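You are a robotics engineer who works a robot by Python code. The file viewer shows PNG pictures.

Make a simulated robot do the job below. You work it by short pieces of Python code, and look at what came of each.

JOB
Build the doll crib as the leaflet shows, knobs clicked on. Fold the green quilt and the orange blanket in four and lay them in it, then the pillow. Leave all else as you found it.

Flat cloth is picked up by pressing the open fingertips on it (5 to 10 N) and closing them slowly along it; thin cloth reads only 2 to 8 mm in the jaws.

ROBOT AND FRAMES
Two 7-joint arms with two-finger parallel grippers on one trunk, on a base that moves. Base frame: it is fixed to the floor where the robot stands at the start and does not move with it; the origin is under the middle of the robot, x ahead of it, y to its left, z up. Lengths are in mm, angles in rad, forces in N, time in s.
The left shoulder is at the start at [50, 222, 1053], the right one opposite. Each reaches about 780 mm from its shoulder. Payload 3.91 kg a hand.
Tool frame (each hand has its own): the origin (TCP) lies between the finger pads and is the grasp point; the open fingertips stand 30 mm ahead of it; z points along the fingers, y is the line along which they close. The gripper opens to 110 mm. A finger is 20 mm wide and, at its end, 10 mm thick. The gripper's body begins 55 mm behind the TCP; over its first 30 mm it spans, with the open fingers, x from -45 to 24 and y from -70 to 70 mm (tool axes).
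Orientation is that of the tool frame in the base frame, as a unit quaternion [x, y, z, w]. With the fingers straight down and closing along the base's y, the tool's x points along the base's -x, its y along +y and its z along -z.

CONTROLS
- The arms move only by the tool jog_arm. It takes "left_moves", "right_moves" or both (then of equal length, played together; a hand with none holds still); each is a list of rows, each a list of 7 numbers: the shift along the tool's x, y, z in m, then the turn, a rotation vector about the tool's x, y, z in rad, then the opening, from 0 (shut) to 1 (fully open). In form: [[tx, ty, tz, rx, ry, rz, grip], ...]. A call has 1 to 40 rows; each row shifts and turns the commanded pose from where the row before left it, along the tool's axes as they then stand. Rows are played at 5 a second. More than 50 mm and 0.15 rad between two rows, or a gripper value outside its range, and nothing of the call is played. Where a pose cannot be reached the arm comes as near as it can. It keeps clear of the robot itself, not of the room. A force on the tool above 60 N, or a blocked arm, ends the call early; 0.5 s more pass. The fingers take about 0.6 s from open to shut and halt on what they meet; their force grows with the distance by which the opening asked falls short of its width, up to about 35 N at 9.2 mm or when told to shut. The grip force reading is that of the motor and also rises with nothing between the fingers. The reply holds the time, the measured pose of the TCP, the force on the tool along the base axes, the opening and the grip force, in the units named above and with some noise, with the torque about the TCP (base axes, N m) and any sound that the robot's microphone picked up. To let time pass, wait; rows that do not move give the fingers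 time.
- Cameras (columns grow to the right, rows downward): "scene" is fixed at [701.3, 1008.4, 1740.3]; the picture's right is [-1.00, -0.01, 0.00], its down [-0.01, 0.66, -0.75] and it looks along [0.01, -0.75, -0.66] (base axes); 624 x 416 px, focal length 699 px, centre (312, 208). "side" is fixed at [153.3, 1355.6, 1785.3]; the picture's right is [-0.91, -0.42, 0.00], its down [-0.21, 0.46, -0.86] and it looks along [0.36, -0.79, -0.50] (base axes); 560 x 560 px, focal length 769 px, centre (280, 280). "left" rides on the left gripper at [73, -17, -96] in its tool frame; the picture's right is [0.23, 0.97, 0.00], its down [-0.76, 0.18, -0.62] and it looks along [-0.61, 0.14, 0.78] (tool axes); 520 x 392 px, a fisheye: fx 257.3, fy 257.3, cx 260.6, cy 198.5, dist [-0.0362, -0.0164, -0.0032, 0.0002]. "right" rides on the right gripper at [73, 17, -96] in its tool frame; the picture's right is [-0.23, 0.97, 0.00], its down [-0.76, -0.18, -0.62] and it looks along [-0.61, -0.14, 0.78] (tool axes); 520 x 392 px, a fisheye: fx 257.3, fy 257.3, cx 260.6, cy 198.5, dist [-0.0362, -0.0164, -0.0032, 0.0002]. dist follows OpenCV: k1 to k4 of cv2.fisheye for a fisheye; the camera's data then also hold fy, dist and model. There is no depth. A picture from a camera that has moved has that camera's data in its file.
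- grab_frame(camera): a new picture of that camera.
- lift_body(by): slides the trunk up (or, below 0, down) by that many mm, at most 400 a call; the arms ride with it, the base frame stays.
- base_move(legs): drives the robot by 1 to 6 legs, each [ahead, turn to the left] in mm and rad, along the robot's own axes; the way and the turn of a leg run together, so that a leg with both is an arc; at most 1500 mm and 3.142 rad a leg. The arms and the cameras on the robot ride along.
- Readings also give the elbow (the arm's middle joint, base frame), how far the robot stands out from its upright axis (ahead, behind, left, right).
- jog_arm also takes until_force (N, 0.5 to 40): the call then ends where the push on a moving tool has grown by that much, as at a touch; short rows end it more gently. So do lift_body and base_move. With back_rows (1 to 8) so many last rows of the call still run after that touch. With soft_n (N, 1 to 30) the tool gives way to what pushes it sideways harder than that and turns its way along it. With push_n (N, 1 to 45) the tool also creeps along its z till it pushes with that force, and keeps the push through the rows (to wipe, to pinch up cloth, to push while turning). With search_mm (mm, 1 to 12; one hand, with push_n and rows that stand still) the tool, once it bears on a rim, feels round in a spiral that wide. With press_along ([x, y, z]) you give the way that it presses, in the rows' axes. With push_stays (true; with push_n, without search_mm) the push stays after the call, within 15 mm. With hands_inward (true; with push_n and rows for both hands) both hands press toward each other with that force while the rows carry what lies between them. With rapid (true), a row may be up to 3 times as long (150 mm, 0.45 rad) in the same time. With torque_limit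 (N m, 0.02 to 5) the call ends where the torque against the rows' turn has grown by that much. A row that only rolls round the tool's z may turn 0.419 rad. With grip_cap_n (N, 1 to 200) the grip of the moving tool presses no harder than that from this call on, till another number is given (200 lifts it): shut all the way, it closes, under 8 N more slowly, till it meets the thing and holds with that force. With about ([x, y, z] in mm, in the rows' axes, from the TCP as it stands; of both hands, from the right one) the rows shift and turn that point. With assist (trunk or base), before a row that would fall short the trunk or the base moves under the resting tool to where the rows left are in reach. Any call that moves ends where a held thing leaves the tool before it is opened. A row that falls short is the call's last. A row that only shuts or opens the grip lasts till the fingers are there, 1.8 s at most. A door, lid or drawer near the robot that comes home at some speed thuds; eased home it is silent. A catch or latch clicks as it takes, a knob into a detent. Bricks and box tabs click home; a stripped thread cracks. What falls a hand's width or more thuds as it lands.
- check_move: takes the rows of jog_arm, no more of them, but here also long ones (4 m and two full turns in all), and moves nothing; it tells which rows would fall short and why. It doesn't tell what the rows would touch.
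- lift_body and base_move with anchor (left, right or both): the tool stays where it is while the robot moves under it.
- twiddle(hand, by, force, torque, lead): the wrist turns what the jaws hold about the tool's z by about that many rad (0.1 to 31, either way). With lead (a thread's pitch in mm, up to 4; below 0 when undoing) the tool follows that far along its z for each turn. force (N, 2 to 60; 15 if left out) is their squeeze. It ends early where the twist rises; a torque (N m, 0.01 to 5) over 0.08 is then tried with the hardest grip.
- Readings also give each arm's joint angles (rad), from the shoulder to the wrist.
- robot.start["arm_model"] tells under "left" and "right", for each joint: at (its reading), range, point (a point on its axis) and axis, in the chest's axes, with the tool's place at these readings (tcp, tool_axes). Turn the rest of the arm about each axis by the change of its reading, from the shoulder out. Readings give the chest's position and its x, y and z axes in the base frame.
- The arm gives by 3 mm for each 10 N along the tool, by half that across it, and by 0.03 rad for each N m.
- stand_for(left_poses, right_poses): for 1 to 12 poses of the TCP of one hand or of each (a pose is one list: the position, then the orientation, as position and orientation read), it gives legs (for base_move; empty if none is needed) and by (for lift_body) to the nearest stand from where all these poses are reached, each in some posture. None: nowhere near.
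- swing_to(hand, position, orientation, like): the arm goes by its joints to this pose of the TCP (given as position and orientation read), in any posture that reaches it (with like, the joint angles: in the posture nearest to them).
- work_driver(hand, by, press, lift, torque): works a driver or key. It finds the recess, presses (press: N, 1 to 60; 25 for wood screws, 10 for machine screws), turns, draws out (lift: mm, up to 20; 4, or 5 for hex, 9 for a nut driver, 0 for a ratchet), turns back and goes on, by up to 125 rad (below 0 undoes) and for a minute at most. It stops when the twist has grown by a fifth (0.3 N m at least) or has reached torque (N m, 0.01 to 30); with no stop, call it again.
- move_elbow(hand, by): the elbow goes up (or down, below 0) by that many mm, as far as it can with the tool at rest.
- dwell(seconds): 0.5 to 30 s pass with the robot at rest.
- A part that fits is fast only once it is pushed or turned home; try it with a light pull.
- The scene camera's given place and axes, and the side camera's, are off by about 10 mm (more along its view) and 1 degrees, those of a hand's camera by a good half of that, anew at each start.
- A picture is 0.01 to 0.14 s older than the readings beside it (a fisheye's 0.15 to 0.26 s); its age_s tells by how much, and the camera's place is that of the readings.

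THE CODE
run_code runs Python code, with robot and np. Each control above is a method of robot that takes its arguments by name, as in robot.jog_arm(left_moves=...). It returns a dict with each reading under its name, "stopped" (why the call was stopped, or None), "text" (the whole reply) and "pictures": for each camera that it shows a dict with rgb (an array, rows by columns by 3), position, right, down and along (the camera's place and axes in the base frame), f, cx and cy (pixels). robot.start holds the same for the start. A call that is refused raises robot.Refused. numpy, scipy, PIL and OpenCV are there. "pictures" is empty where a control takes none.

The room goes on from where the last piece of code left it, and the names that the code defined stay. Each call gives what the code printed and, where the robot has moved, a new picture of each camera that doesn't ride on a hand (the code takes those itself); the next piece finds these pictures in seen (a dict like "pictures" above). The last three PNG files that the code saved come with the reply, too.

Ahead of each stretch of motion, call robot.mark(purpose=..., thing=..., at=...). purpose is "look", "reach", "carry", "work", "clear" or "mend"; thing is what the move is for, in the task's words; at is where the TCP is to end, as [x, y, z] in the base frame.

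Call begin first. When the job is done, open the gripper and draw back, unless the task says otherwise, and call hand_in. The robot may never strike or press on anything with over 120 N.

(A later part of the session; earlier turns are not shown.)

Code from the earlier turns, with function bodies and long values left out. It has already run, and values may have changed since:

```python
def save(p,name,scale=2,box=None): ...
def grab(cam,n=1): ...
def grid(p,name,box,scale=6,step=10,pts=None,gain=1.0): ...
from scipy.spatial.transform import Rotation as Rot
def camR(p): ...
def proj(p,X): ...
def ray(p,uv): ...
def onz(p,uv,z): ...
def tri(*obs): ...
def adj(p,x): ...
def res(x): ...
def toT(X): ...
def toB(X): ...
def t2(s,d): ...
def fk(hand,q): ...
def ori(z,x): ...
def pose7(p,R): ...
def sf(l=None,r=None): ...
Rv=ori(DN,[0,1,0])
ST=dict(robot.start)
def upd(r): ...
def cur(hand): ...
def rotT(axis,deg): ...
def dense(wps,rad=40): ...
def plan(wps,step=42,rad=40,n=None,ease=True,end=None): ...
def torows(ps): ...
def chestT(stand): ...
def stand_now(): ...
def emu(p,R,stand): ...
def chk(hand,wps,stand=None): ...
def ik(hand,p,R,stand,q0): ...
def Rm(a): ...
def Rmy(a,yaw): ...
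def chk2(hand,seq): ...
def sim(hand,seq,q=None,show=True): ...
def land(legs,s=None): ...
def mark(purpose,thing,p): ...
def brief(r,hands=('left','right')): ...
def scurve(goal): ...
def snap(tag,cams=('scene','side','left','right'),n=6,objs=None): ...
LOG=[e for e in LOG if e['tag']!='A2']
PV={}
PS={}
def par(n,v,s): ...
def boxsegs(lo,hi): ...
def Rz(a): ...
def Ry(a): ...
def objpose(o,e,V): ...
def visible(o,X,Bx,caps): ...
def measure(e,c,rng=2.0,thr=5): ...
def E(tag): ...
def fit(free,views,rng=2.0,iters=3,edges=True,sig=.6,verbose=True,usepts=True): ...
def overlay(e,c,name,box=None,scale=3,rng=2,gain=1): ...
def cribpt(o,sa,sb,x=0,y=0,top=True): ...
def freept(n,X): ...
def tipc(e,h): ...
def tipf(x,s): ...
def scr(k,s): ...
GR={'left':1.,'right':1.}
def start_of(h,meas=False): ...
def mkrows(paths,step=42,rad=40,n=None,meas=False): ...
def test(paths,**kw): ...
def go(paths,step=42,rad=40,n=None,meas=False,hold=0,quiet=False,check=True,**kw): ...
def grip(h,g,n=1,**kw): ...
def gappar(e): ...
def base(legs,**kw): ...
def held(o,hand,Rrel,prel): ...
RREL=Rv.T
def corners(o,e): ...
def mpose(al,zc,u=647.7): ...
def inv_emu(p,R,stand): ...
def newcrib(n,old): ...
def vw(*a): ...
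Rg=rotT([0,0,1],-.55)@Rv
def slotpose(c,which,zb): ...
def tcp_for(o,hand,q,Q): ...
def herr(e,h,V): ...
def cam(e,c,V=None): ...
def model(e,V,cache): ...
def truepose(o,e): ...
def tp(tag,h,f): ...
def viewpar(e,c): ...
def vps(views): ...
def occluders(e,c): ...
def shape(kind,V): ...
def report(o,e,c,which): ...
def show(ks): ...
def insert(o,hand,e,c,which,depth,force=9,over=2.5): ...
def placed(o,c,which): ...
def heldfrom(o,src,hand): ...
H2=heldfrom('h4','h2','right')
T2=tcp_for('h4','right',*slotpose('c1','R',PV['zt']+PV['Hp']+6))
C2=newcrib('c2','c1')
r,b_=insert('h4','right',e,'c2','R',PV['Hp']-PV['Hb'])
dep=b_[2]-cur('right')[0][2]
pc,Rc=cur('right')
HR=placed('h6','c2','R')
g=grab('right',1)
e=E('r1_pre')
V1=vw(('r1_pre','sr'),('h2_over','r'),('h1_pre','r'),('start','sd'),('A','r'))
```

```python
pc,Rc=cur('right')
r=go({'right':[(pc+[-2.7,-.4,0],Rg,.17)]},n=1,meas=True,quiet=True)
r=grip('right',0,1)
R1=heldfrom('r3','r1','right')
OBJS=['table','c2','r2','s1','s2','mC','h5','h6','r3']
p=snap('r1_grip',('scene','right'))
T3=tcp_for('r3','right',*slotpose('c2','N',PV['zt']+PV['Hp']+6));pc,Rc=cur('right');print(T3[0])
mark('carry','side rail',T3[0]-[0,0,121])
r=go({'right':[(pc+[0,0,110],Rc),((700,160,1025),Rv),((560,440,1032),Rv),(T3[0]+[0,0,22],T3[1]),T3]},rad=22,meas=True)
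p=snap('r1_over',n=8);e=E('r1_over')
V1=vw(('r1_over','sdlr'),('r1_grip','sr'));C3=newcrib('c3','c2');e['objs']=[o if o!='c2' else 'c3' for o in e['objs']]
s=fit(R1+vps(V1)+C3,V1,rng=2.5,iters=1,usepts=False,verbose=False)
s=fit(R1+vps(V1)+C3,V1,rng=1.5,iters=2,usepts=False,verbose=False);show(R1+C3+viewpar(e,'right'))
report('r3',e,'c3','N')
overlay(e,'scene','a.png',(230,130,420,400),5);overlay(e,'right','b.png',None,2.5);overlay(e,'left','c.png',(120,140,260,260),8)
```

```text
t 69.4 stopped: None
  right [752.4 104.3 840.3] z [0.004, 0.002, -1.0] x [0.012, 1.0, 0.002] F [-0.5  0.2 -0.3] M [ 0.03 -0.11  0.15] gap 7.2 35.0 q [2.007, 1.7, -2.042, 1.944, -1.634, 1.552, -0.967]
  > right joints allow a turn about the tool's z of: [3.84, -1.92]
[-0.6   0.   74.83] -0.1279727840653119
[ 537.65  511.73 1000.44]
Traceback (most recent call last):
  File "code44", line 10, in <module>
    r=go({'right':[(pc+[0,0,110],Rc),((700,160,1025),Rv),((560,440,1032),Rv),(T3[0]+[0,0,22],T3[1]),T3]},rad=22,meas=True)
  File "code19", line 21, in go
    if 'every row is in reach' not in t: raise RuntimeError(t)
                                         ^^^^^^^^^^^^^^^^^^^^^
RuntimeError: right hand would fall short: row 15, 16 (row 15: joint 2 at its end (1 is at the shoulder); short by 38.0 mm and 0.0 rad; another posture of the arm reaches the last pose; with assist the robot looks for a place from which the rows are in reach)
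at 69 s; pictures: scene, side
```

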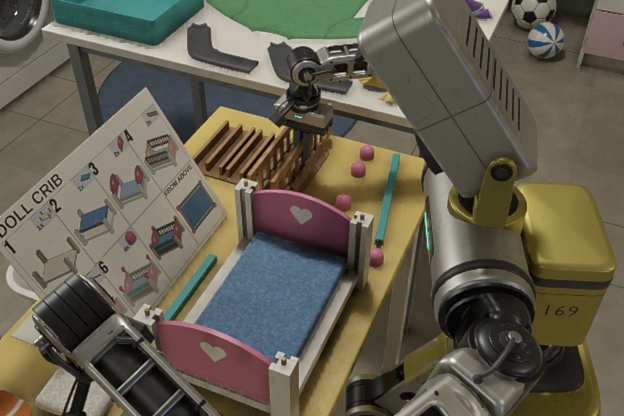

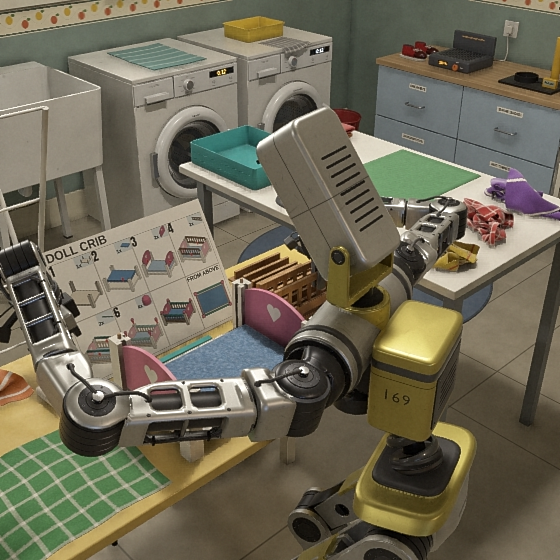

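```python
SN=stand_now();print(np.round(SN,1))
TF=tcp_for('r3','right',*slotpose('c2','F',PV['zt']+PV['Hp']+6));pc,Rc=cur('right')
farseq=[(pc+[0,0,110],Rc,SN),((755,200,1028),Rv,SN),(TF[0]+[0,0,25],TF[1],SN),(TF[0]-[0,0,121],TF[1],SN),(TF[0]-[0,0,20],TF[1],SN),((804,150,975),Rv,SN),((804,103,842),Rv,SN),((804,103,1000),Rv,SN)]
print('far',chk2('right',farseq))
for d,t,dz in ((0,0,100),(0,12,0),(0,12,60),(70,0,0),(70,0,60),(100,0,0),(70,8,0),(70,8,50),(100,8,0)):
    l=land([[-d,np.radians(t)]]);S3=(l[0],l[1],l[2],SN[3]+dz)
    seq=farseq[-2:]+[((640,300,1028),Rv,S3),((537.7,511,1025),Rv,S3),((537.7,511,880),Rv,S3),((537.7,511,975),Rv,S3),((559,106,900),Rv,S3),((559,106,790),Rv,S3),((600,200,1000),Rv,S3),((757.7,511,1000),Rv,S3),((757.7,511,905),Rv,S3)]
    print(d,t,dz,l.round(0),chk2('right',seq)[:130])
Rs2=rotT([0,0,1],-.37)@Rv
test({'left':[((760,640,1020),Rs2,.27),((809,535,900),Rs2,.27),((809,535,790.5),Rs2,.27)]})
```

```text
[ 298.   438.7   19.2 1052.9]
far every row is in reach
0 0 100 [298. 439.  19.] right hand would fall short: row 7, 8, 9, 10 (row 7: joint 4 at its end (1 is at the shoulder); short by 326.0 mm and 0.0 rad; ano
0 12 0 [298. 439.  31.] right hand would fall short: row 7, 8, 9, 10 (row 7: joint 4 at its end (1 is at the shoulder); short by 350.0 mm and 0.0 rad; ano
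0 12 60 [298. 439.  31.] right hand would fall short: row 3, 4, 5, 6, 7, 8, 9, 10 (row 3: joint 4 at its end (1 is at the shoulder); short by 7.0 mm and 0.
70 0 0 [232. 416.  19.] right hand would fall short: row 7, 8 (row 7: joint 4 at its end (1 is at the shoulder); short by 181.0 mm and 0.0 rad; another po
70 0 60 [232. 416.  19.] right hand would fall short: row 7, 8, 9 (row 7: joint 4 at its end (1 is at the shoulder); short by 215.0 mm and 0.0 rad; another
100 0 0 [204. 406.  19.] every row is in reach
70 8 0 [234. 411.  27.] right hand would fall short: row 7, 8, 9 (row 7: joint 4 at its end (1 is at the shoulder); short by 250.0 mm and 0.0 rad; another
70 8 50 [234. 411.  27.] right hand would fall short: row 7, 8, 9 (row 7: joint 4 at its end (1 is at the shoulder); short by 274.0 mm and 0.0 rad; another
100 8 0 [206. 399.  27.] right hand would fall short: row 7, 8 (row 7: joint 4 at its end (1 is at the shoulder); short by 184.0 mm and 0.0 rad; another po
14 rows: every row is in reach
at 69 s; pictures: scene, side
```

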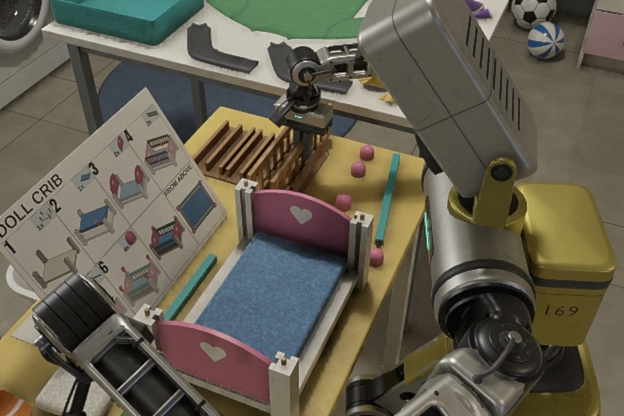

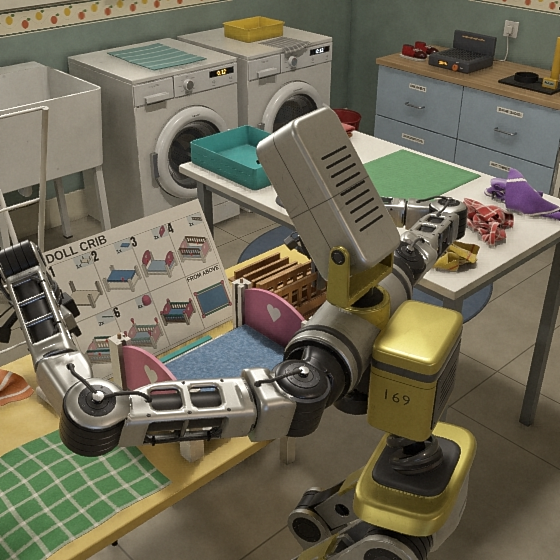

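```python
mark('reach','top strip',(809,540,790.5))
r=go({'left':[((770,630,1020),Rs2,.28),((809,540,950),Rs2,.28),((809,540,850),Rs2,.28)]},meas=True,rad=30)
print(toT(ST['left_elbow']))
p=snap('s2_pre');e=E('s2_pre');V1=vw(('s2_pre','sl'))
s=fit(vps(V1),V1,rng=2,iters=2,usepts=False)
overlay(e,'left','a.png',None,2.5)
```

```text
t 72.4 stopped: None
  left [808.4 539.6 850.1] z [-0.001, -0.004, -1.0] x [0.012, 1.0, -0.004] F [0.5 0.9 2.2] M [-0.08  0.06  0.18] gap 30.7 0.0 q [1.576, -0.15, -1.644, 0.843, 1.628, -1.517, -0.925]
  > left joints allow a turn about the tool's z of: [2.094, -3.84]
[ 568.07  699.83 1054.  ]
cost 69.6 n 639
s2_pregl=-1.39(0.15), s2_pregr=-0.18(1.33), s2_preleft0=0.47(0.16), s2_preleft1=-0.03(0.33), s2_preleft2=0.27(0.40), s2_preleft3=0.01(0.08), s2_preleft4=-0.03(0.08), s2_preleft5=0.02(0.05)
at 72 s; pictures: scene, side, a.png
```

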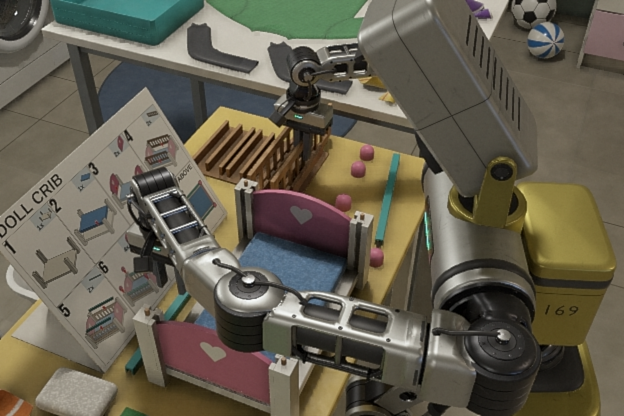

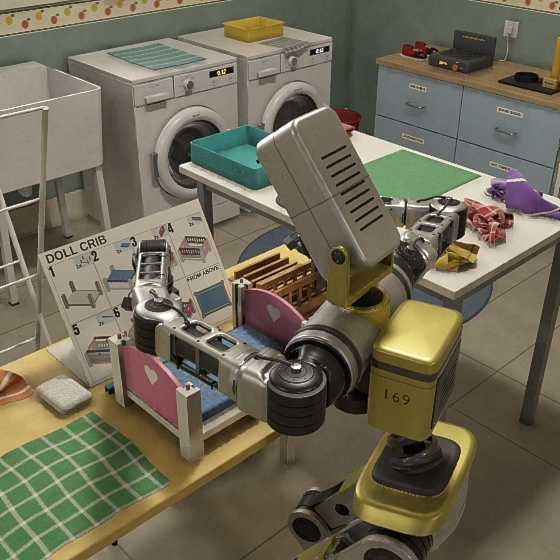

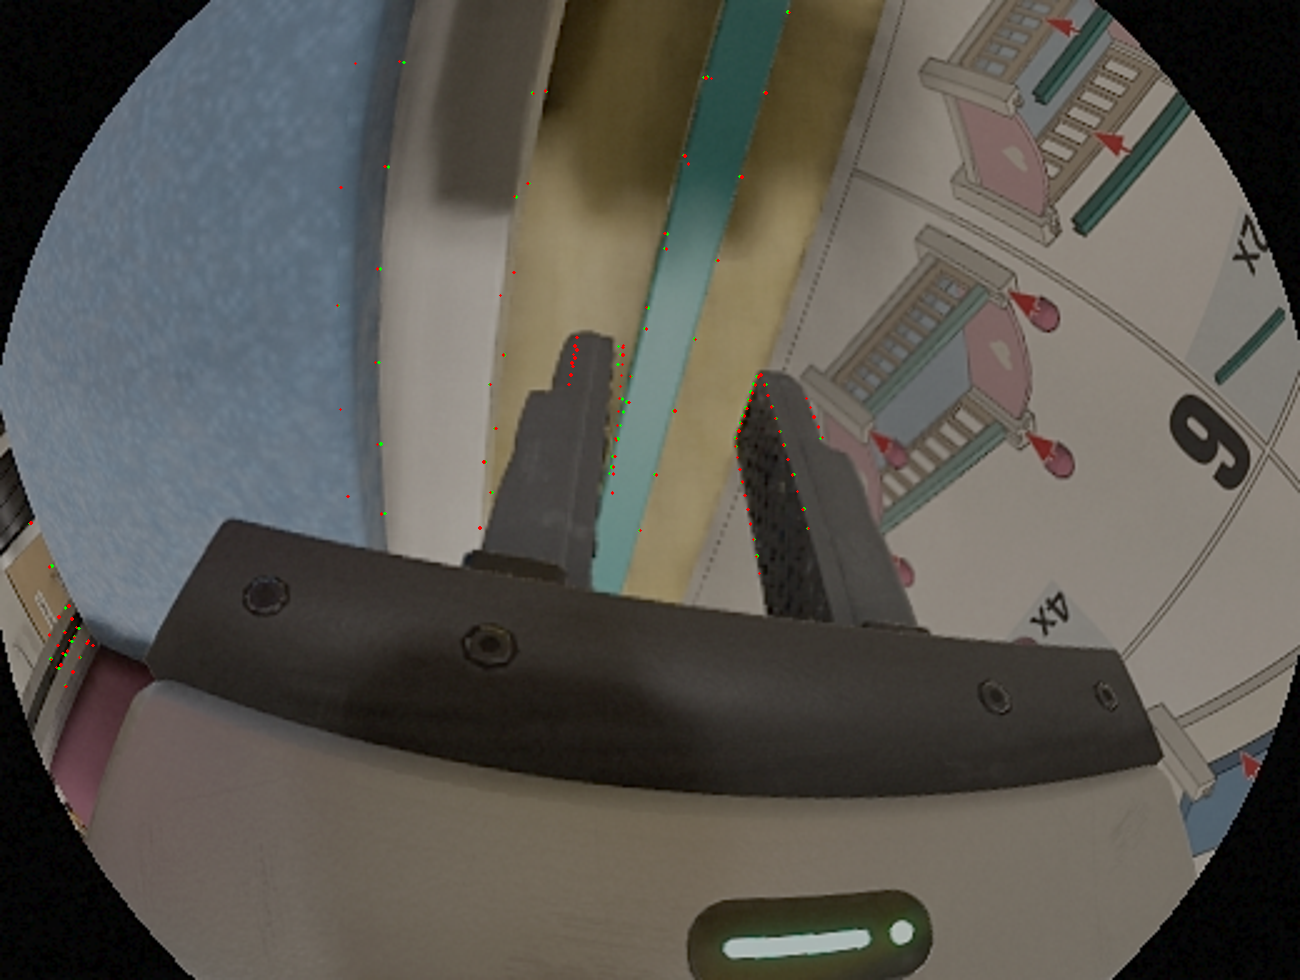

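```python
r=go({'left':[((808.6,540,790.3),Rs2,.26)]},step=24,meas=True);print(toT(ST['left_elbow']))
r=grip('left',0,1,grip_cap_n=30)
S2=heldfrom('s4','s2','left')
OBJS=['table','c2','r2','s1','mC','h5','h6','r3','s4']
p=snap('s2_grip',('left',))
pl,Rl=cur('left');pc,Rc=cur('right')
print(ST['left_finger_gap'])
assert 11<ST['left_finger_gap']<16
mark('carry','side rail',TF[0]-[0,0,121])
path={'left':[(pl+[0,0,170],Rl),((760,600,1005),Rv),((620,860,1005),Rv)],'right':[(pc+[0,0,60],Rc),(pc+[0,0,160],Rc),((755,190,1028),Rv),((757,440,1028),TF[1]),(TF[0]+[0,0,22],TF[1]),TF]}
rows,PSS=mkrows(path,rad=22,meas=True)
for a,b in zip(PSS['left'],PSS['right']): print(a[0].round(0),b[0].round(0),round(a[0][1]-133-b[0][1]-150))
print(robot.check_move(**rows)['text'])
```

```text
t 73.7 stopped: None
  left [808.4 539.9 790.2] z [-0.003, 0.002, -1.0] x [0.003, 1.0, 0.002] F [1.6 0.9 3.7] M [-0.3   0.1   0.33] gap 30.7 0.1 q [1.463, -0.175, -1.681, 0.787, 1.56, -1.436, -0.941]
  > left joints allow a turn about the tool's z of: [1.92, -3.84]
[ 567.    691.84 1020.  ]
t 74.4 stopped: None
  left [808.4 540.2 790.3] z [-0.003, 0.002, -1.0] x [0.003, 1.0, 0.002] F [1.1 1.4 3.5] M [-0.24  0.15  0.36] gap 15.4 28.6 q [1.463, -0.175, -1.681, 0.789, 1.559, -1.436, -0.939]
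  > left joints allow a turn about the tool's z of: [1.92, -3.84]
[ 6.29  0.   32.31] -0.12755197897501824
15.4
[808. 540. 790.] [752. 104. 840.] 153
[808. 540. 811.] [752. 104. 862.] 153
[808. 540. 848.] [752. 104. 902.] 153
[808. 540. 885.] [752. 104. 942.] 153
[808. 540. 922.] [752. 104. 982.] 153
[806. 544. 957.] [ 753.  124. 1007.] 136
[789. 564. 978.] [ 754.  162. 1019.] 119
[769. 589. 997.] [ 755.  200. 1027.] 106
[ 750.  618. 1005.] [ 755.  240. 1028.] 95
[ 733.  651. 1005.] [ 756.  279. 1028.] 88
[ 715.  684. 1005.] [ 756.  319. 1028.] 81
[ 697.  716. 1005.] [ 756.  359. 1028.] 74
[ 680.  749. 1005.] [ 757.  399. 1028.] 67
[ 662.  782. 1005.] [ 757.  438. 1028.] 60
[ 645.  814. 1005.] [ 757.  478. 1025.] 53
[ 627.  847. 1005.] [ 758.  510. 1015.] 54
[ 620.  860. 1005.] [ 758.  512. 1000.] 65
every row is in reach
at 74 s; pictures: scene, side
```

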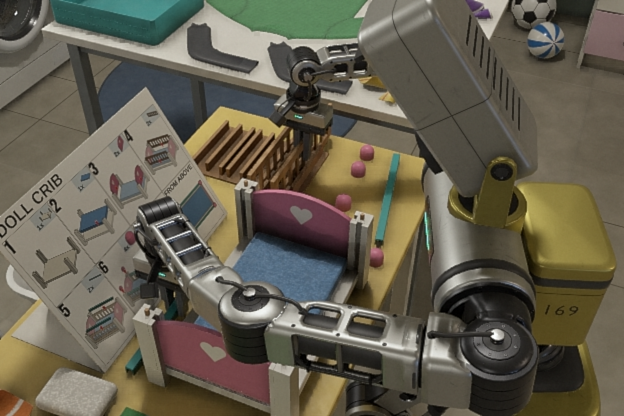

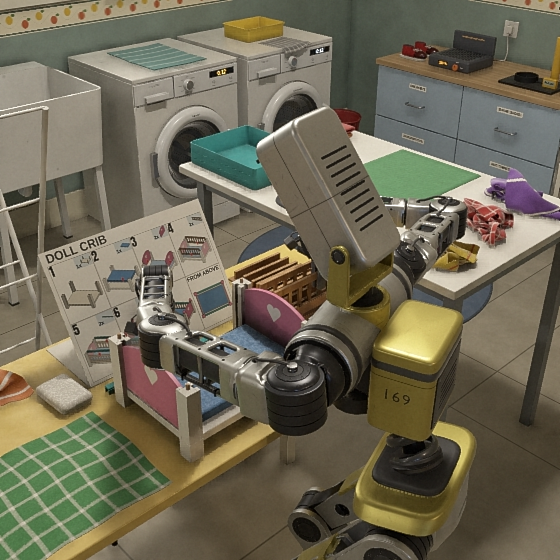

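```python
r=go(path,rad=22,meas=True)
p=snap('r1_over',n=8);e=E('r1_over')
def hover_fit(e,o,keys,gtag,cold,cnew,which):
    V1=vw((e['tag'],'sdlr'),(gtag,'sr'));C=newcrib(cnew,cold);e['objs']=[k if k!=cold else cnew for k in e['objs']]
    fit(keys+vps(V1)+C,V1,rng=2.5,iters=1,usepts=False,verbose=False)
    fit(keys+vps(V1)+C,V1,rng=1.5,iters=2,usepts=False,verbose=False);show(keys+C+viewpar(e,'right'))
    report(o,e,cnew,which)
hover_fit(e,'r3',R1,'r1_grip','c2','c3','F')
overlay(e,'scene','a.png',(120,100,320,350),5.5);overlay(e,'right','b.png',None,2.5);overlay(e,'side','c.png',(95,210,270,370),7)
```

```text
t 78.1 stopped: None
  left [ 619.3  860.7 1004.8] z [0.001, 0.002, -1.0] x [0.002, 1.0, 0.002] F [0.1 1.8 2.8] M [-0.03 -0.04  0.07] gap 15.1 28.9 q [1.84, 0.984, -1.466, 1.672, 1.758, -1.878, -1.183]
  right [757.8 512.1 999.8] z [0.001, 0.002, -1.0] x [-0.002, 1.0, 0.002] F [-0.2 -0.3 -0.7] M [-0.04  0.02  0.1 ] gap 7.2 35.1 q [2.066, 0.41, -1.817, 1.518, -1.119, 1.562, -0.188]
  > left joints allow a turn about the tool's z of: [1.745, -4.189]
  > right joints allow a turn about the tool's z of: [3.491, -2.793]
r3x=-0.49, r3y=-0.05, r3z=0.47, r3rx=0.07, r3ry=-0.01, r3rz=-0.04, c3u=647.64, c3v=511.29, c3a=-0.02, r1_overright0=-0.34, r1_overright1=0.85, r1_overright2=0.60, r1_overright3=0.07, r1_overright4=0.11, r1_overright5=0.03
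ends (across, along, up): [[0.27, 0.85, 5.43], [-0.94, 0.85, 5.56]] tilt deg [0.02 0.11 0.23]
at 78 s; pictures: scene, side, a.png, b.png, c.png
```

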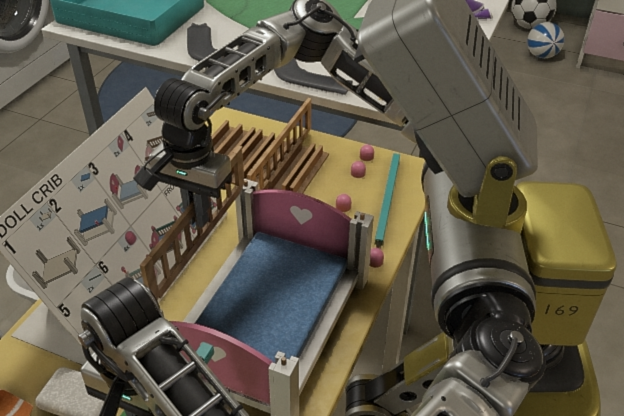

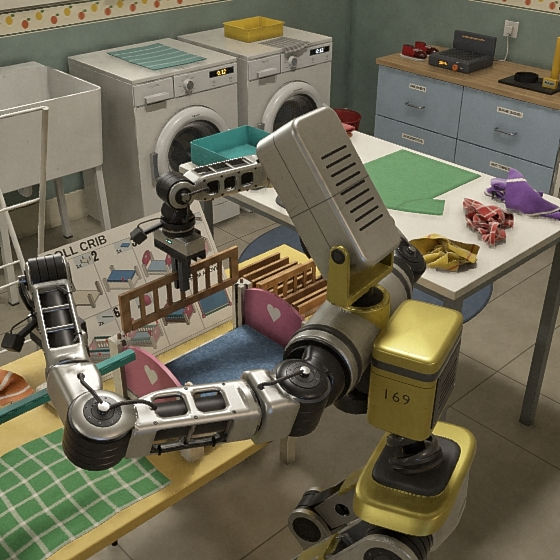

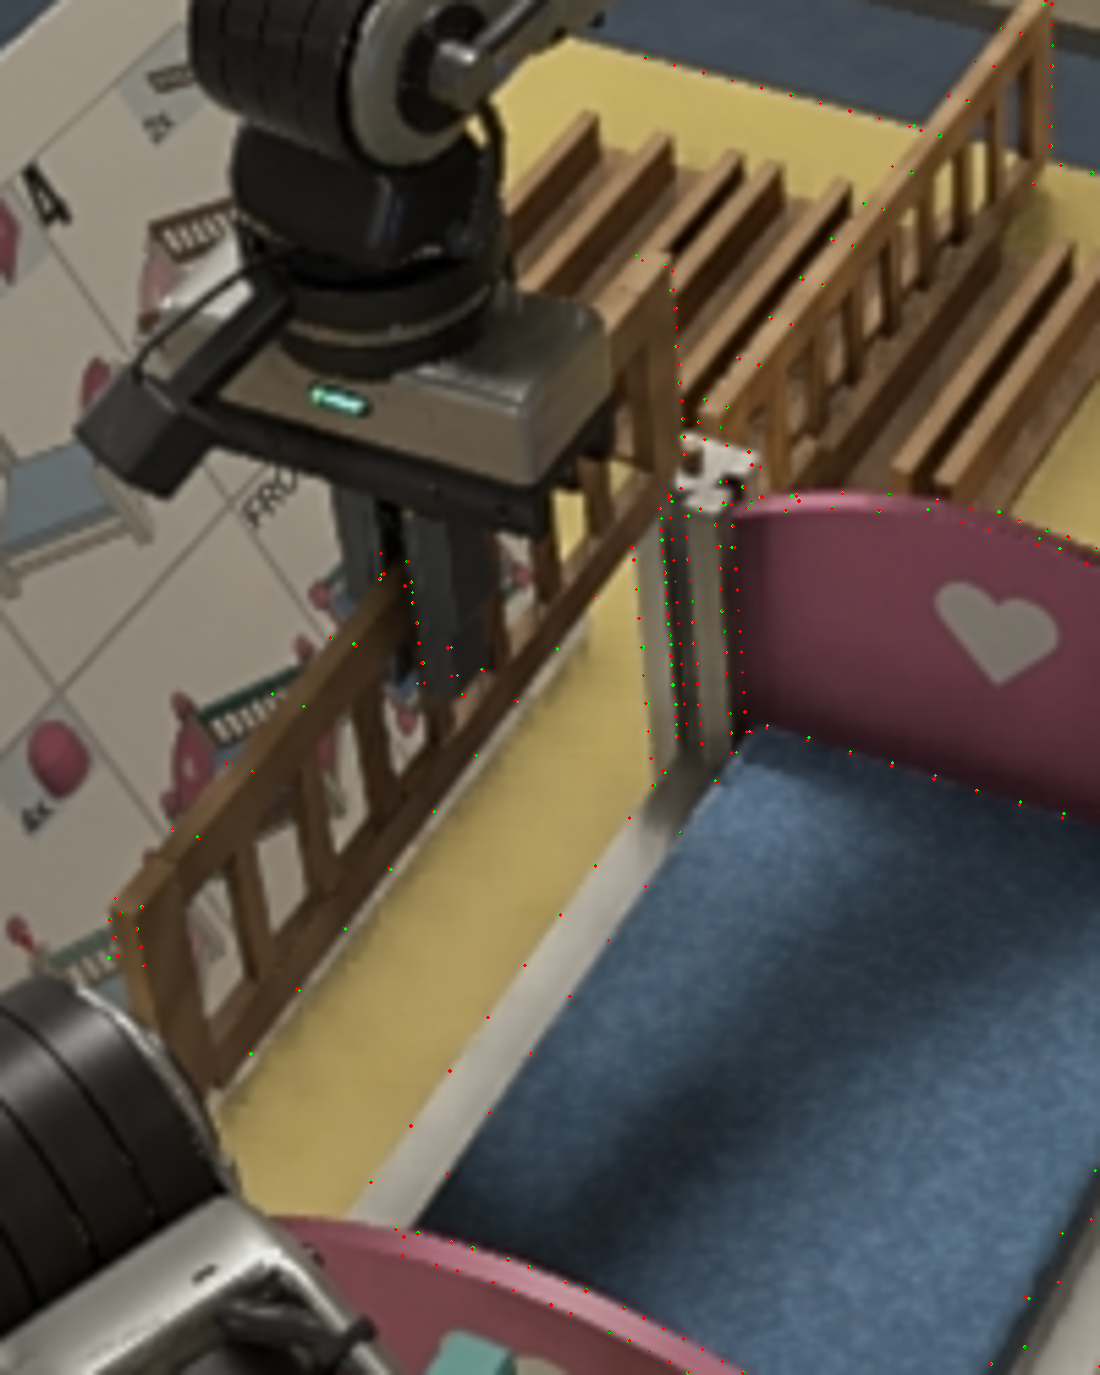

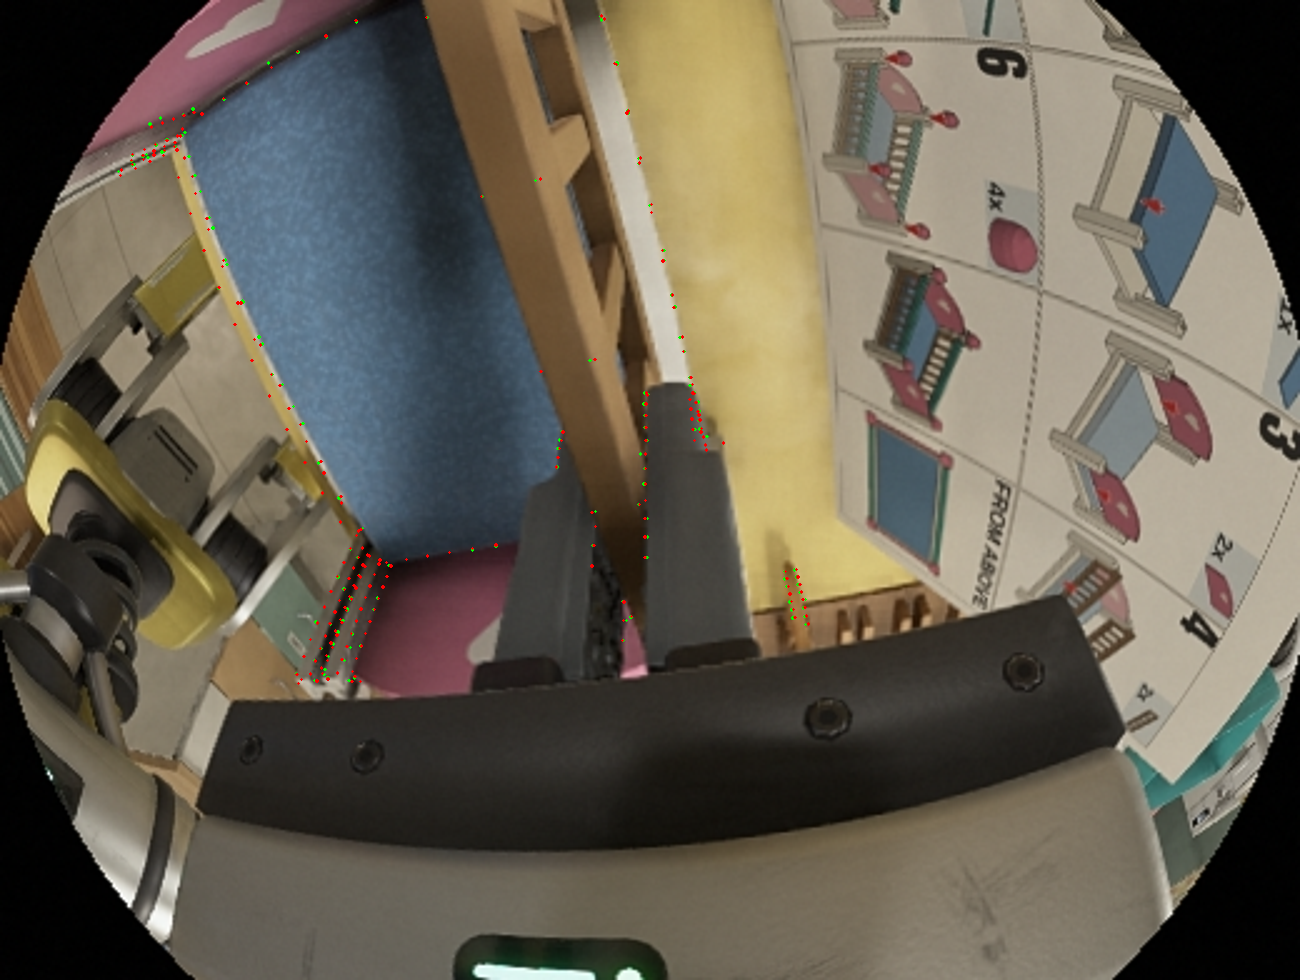

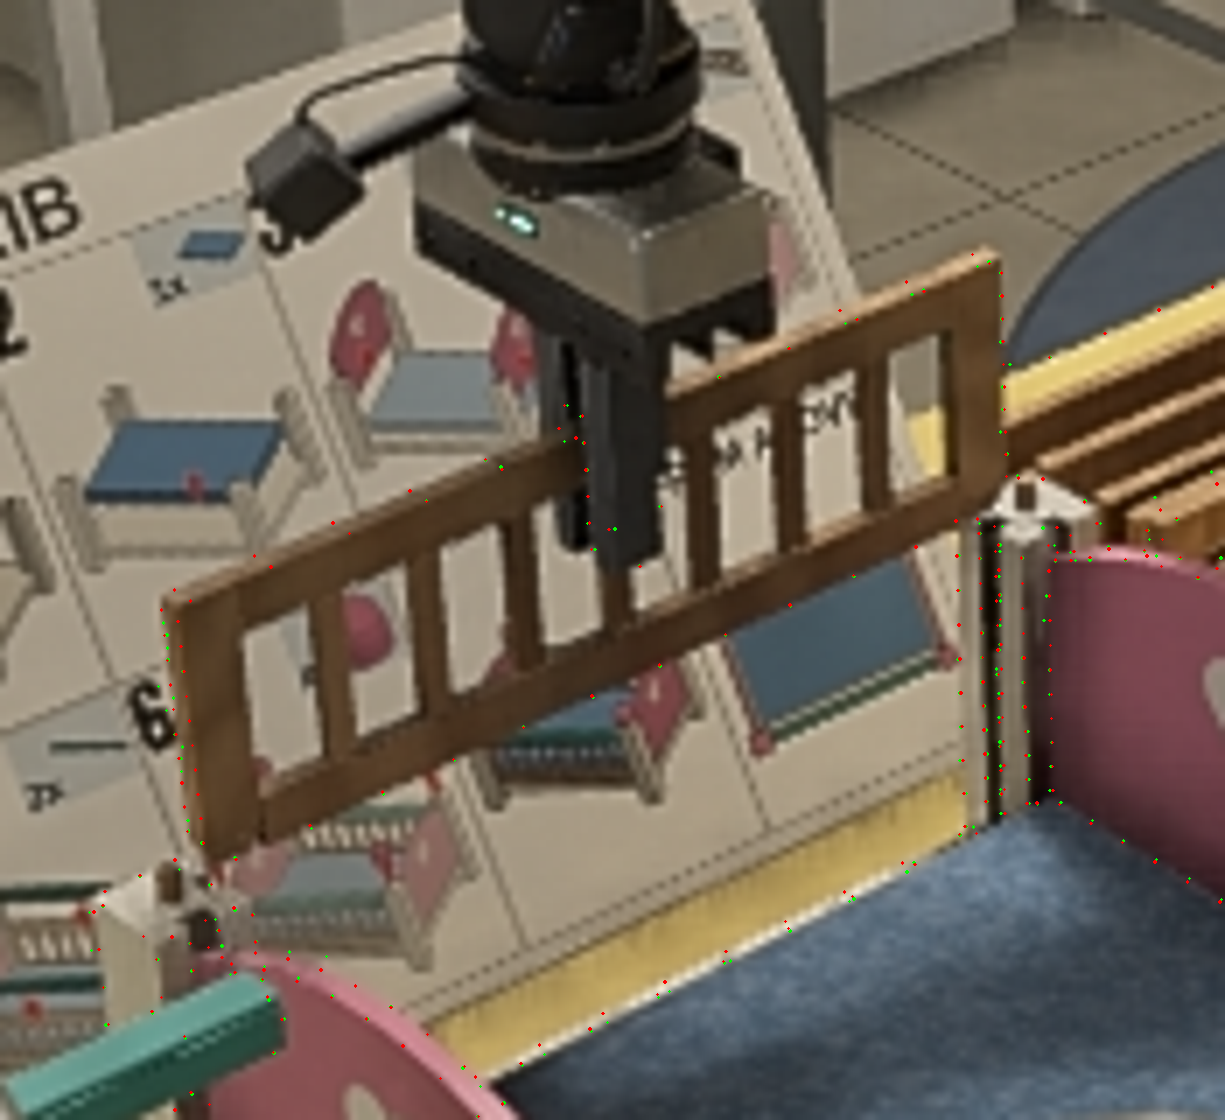

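```python
mark('work','side rail',TF[0]-[0,0,121])
r,b_=insert('r3','right',e,'c3','F',PV['Hp']-PV['Hb']);dep=b_[2]-cur('right')[0][2];print(dep)
assert dep>112
pc,Rc=cur('right');mark('clear','side rail',pc+[0,0,90])
grip('right',.26)
pc,Rc=cur('right')
mark('reach','side rail',(804,103.5,841))
r=go({'right':[(pc+[0,0,100],Rc),((800,150,985),Rg),((803.3,103.4,920),Rg),((803.3,103.4,841),Rg)]},rad=25,meas=True)
RF=placed('r5','c3','F')
OBJS=['table','c3','r2','s1','mC','h5','h6','r5','s4']
p=snap('r2_pre');e=E('r2_pre');overlay(e,'right','a.png',None,2.5);overlay(e,'side','c.png',(95,240,270,400),7)
V1=vw(('r2_pre','sdr'))
s=fit(RF+vps(V1),V1,rng=2,iters=2,usepts=False)
```

```text
t 83.7 stopped: None
  right [758.5 511.5 879.4] z [0.004, 0.002, -1.0] x [0.005, 1.0, 0.002] F [-1.6 -1.2  6.4] M [-0.02 -0.25  0.12] gap 7.2 35.0 q [1.883, 0.421, -1.937, 1.625, -1.295, 1.328, -0.113]
  > right joints allow a turn about the tool's z of: [3.316, -2.793]
114.903306669843
t 84.7 stopped: None
  right [758.5 511.5 879.2] z [0.001, 0.002, -1.0] x [0.005, 1.0, 0.002] F [-1.4 -0.9  1. ] M [ 0.05 -0.26  0.09] gap 28.1 0.0 q [1.883, 0.421, -1.937, 1.625, -1.293, 1.328, -0.115]
  > right joints allow a turn about the tool's z of: [3.316, -2.793]
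t 88.3 stopped: None
  right [803.9 103.5 838.5] z [0.001, 0.002, -1.0] x [0.005, 1.0, 0.002] F [-1.2 -0.5 -0.2] M [ 0.02 -0.19  0.17] gap 28.1 0.1 q [1.918, 1.527, -2.014, 1.724, -1.571, 1.47, -1.037]
  > right joints allow a turn about the tool's z of: [4.014, -1.92]
cost 78.1 n 831
r5x=0.36(0.70), r5y=-0.00(1.00), r5z=0.74(0.71), r5l=0.20(0.43), r5r=0.14(0.21), r2_pregl=0.00(1.50), r2_pregr=0.35(0.18), r2_preright0=0.00(0.15), r2_preright1=0.15(0.38), r2_preright2=0.53(0.22), r2_preright3=-0.02(0.08), r2_preright4=-0.02(0.04), r2_preright5=0.01(0.07)
at 88 s; pictures: scene, side, a.png, c.png
```

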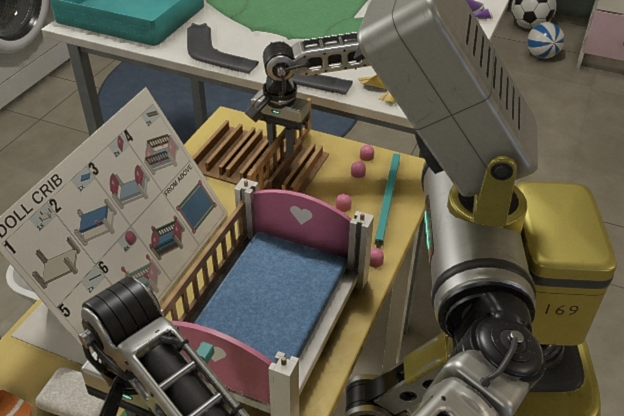

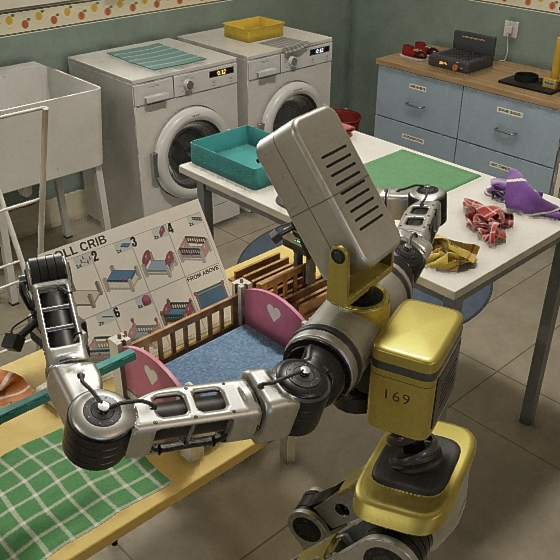

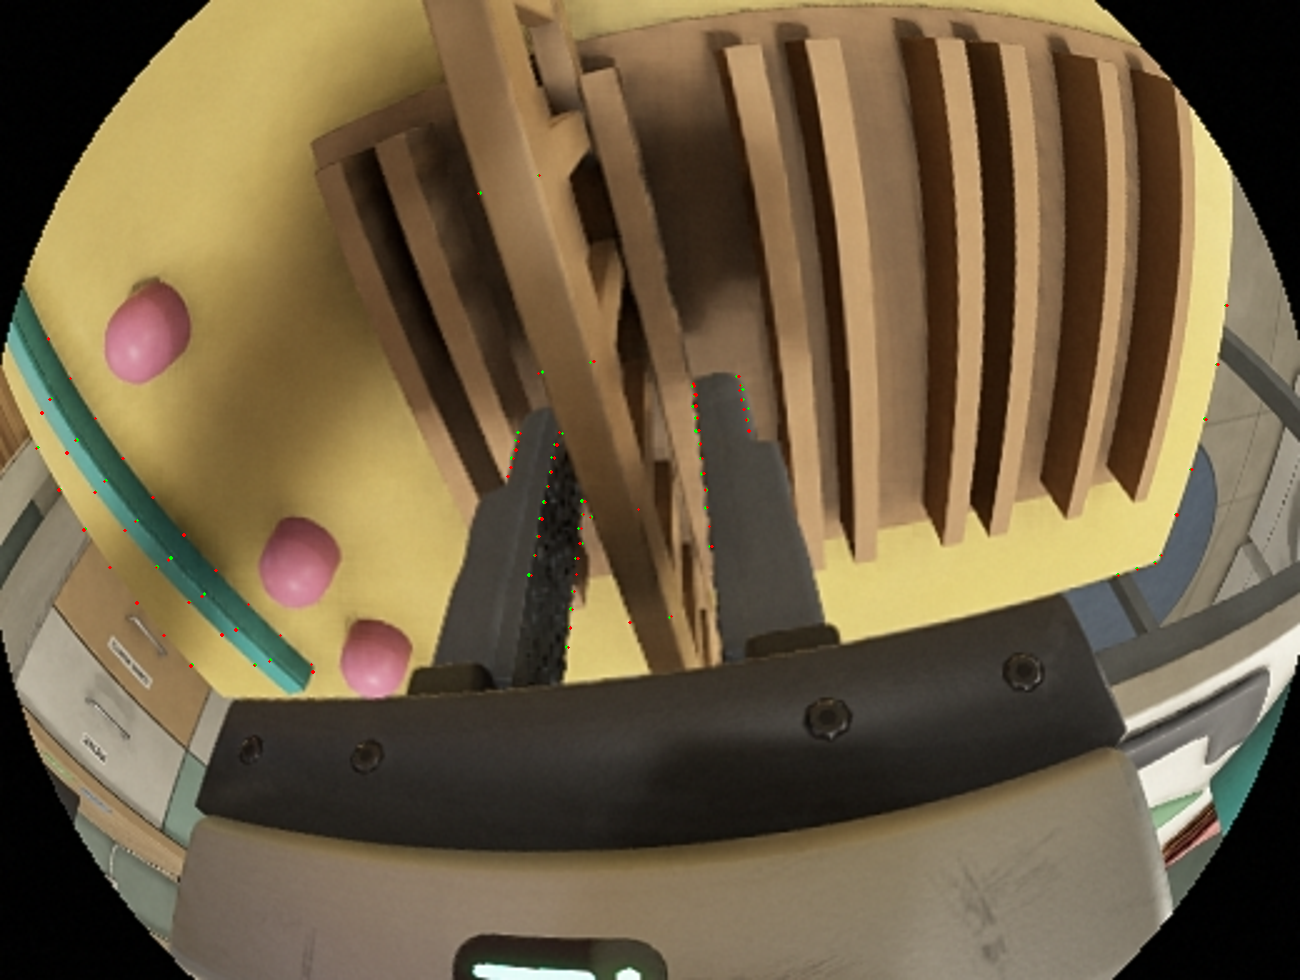

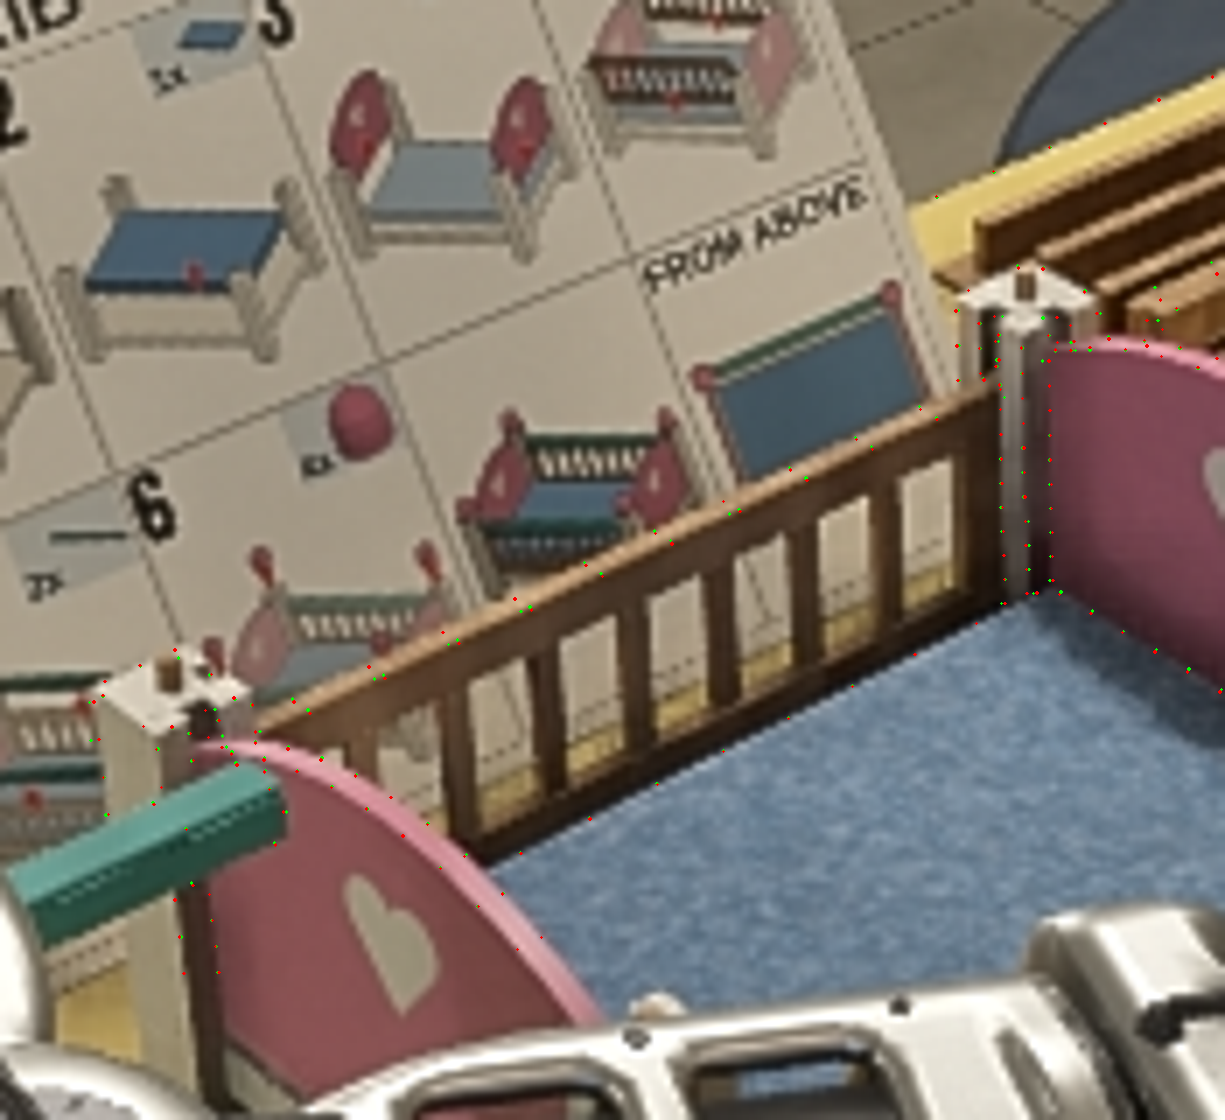

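```python
r=grip('right',0,1,grip_cap_n=200)
R2=heldfrom('r4','r2','right')
OBJS=['table','c3','s1','mC','h5','h6','r5','s4','r4']
p=snap('r2_grip',('scene','right'))
TN=tcp_for('r4','right',*slotpose('c3','N',PV['zt']+PV['Hp']+6));pc,Rc=cur('right');print(TN[0])
mark('carry','side rail',TN[0]-[0,0,121])
r=go({'right':[(pc+[0,0,120],Rc),((790,150,1025),Rv)]},rad=25,meas=True)
r=base([[-100,0]])
r=go({'right':[((620,340,1028),Rv),((545,490,1028),TN[1]),(TN[0]+[0,0,22],TN[1]),TN]},rad=22,meas=True)
p=snap('r2_over',n=8);e=E('r2_over')
hover_fit(e,'r4',R2,'r2_grip','c3','c4','N')
overlay(e,'scene','a.png',(230,130,430,400),5);overlay(e,'right','b.png',None,2.5);overlay(e,'side','c.png',(150,230,350,420),6)
```

```text
t 88.9 stopped: None
  right [803.  103.1 838.6] z [0.001, 0.002, -1.0] x [0.005, 1.0, 0.002] F [-0.5 -0.3 -0.8] M [ 0.02 -0.04  0.15] gap 7.2 35.2 q [1.918, 1.531, -2.014, 1.728, -1.573, 1.471, -1.037]
  > right joints allow a turn about the tool's z of: [4.014, -1.92]
[ 0.34  0.   73.13] -0.09639135498270164
[537.64 510.87 998.73]
t 90.6 stopped: None
  right [ 790.1  150.3 1025.7] z [0.0, 0.0, -1.0] x [0.005, 1.0, 0.0] F [ 0.1 -0.9 -0.6] M [ 0.09 -0.04  0.06] gap 7.2 35.0 q [2.297, 1.358, -1.869, 1.7, -1.365, 1.96, -0.871]
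  > right joints allow a turn about the tool's z of: [3.84, -2.094]
t 91.9 stopped: None
  left [ 525.4  826.7 1005.1] z [0.001, 0.002, -1.0] x [0.005, 1.0, 0.002] F [0.  1.2 2.2] M [-0.11  0.09  0.05] gap 15.1 28.6 q [1.848, 0.983, -1.477, 1.672, 1.763, -1.876, -1.183]
  right [ 695.1  116.5 1025.3] z [0.002, -0.001, -1.0] x [0.005, 1.0, -0.001] F [-0.9  0.7 -0.5] M [-0.1  -0.1   0.01] gap 7.2 35.0 q [2.295, 1.358, -1.869, 1.7, -1.365, 1.958, -0.873]
[ 203.3  405.8   19.1 1053. ]
t 95.3 stopped: None
  right [538.8 510.8 999.4] z [-0.002, 0.001, -1.0] x [-0.002, 1.0, 0.001] F [-0.2 -0.2 -0.3] M [-0.08 -0.05  0.11] gap 7.2 35.2 q [2.169, 0.302, -1.761, 1.812, -1.012, 1.449, 0.18]
  > right joints allow a turn about the tool's z of: [3.491, -3.316]
r4x=-0.16, r4y=0.13, r4z=-0.84, r4rx=0.04, r4ry=0.06, r4rz=0.04, c4u=647.72, c4v=511.27, c4a=0.00, r2_overright0=-0.62, r2_overright1=0.09, r2_overright2=-0.64, r2_overright3=0.04, r2_overright4=0.17, r2_overright5=-0.03
ends (across, along, up): [[0.34, 0.02, 6.71], [0.0, 0.02, 7.04]] tilt deg [0.06 0.3  0.07]
at 95 s; pictures: scene, side, a.png, b.png, c.png
```

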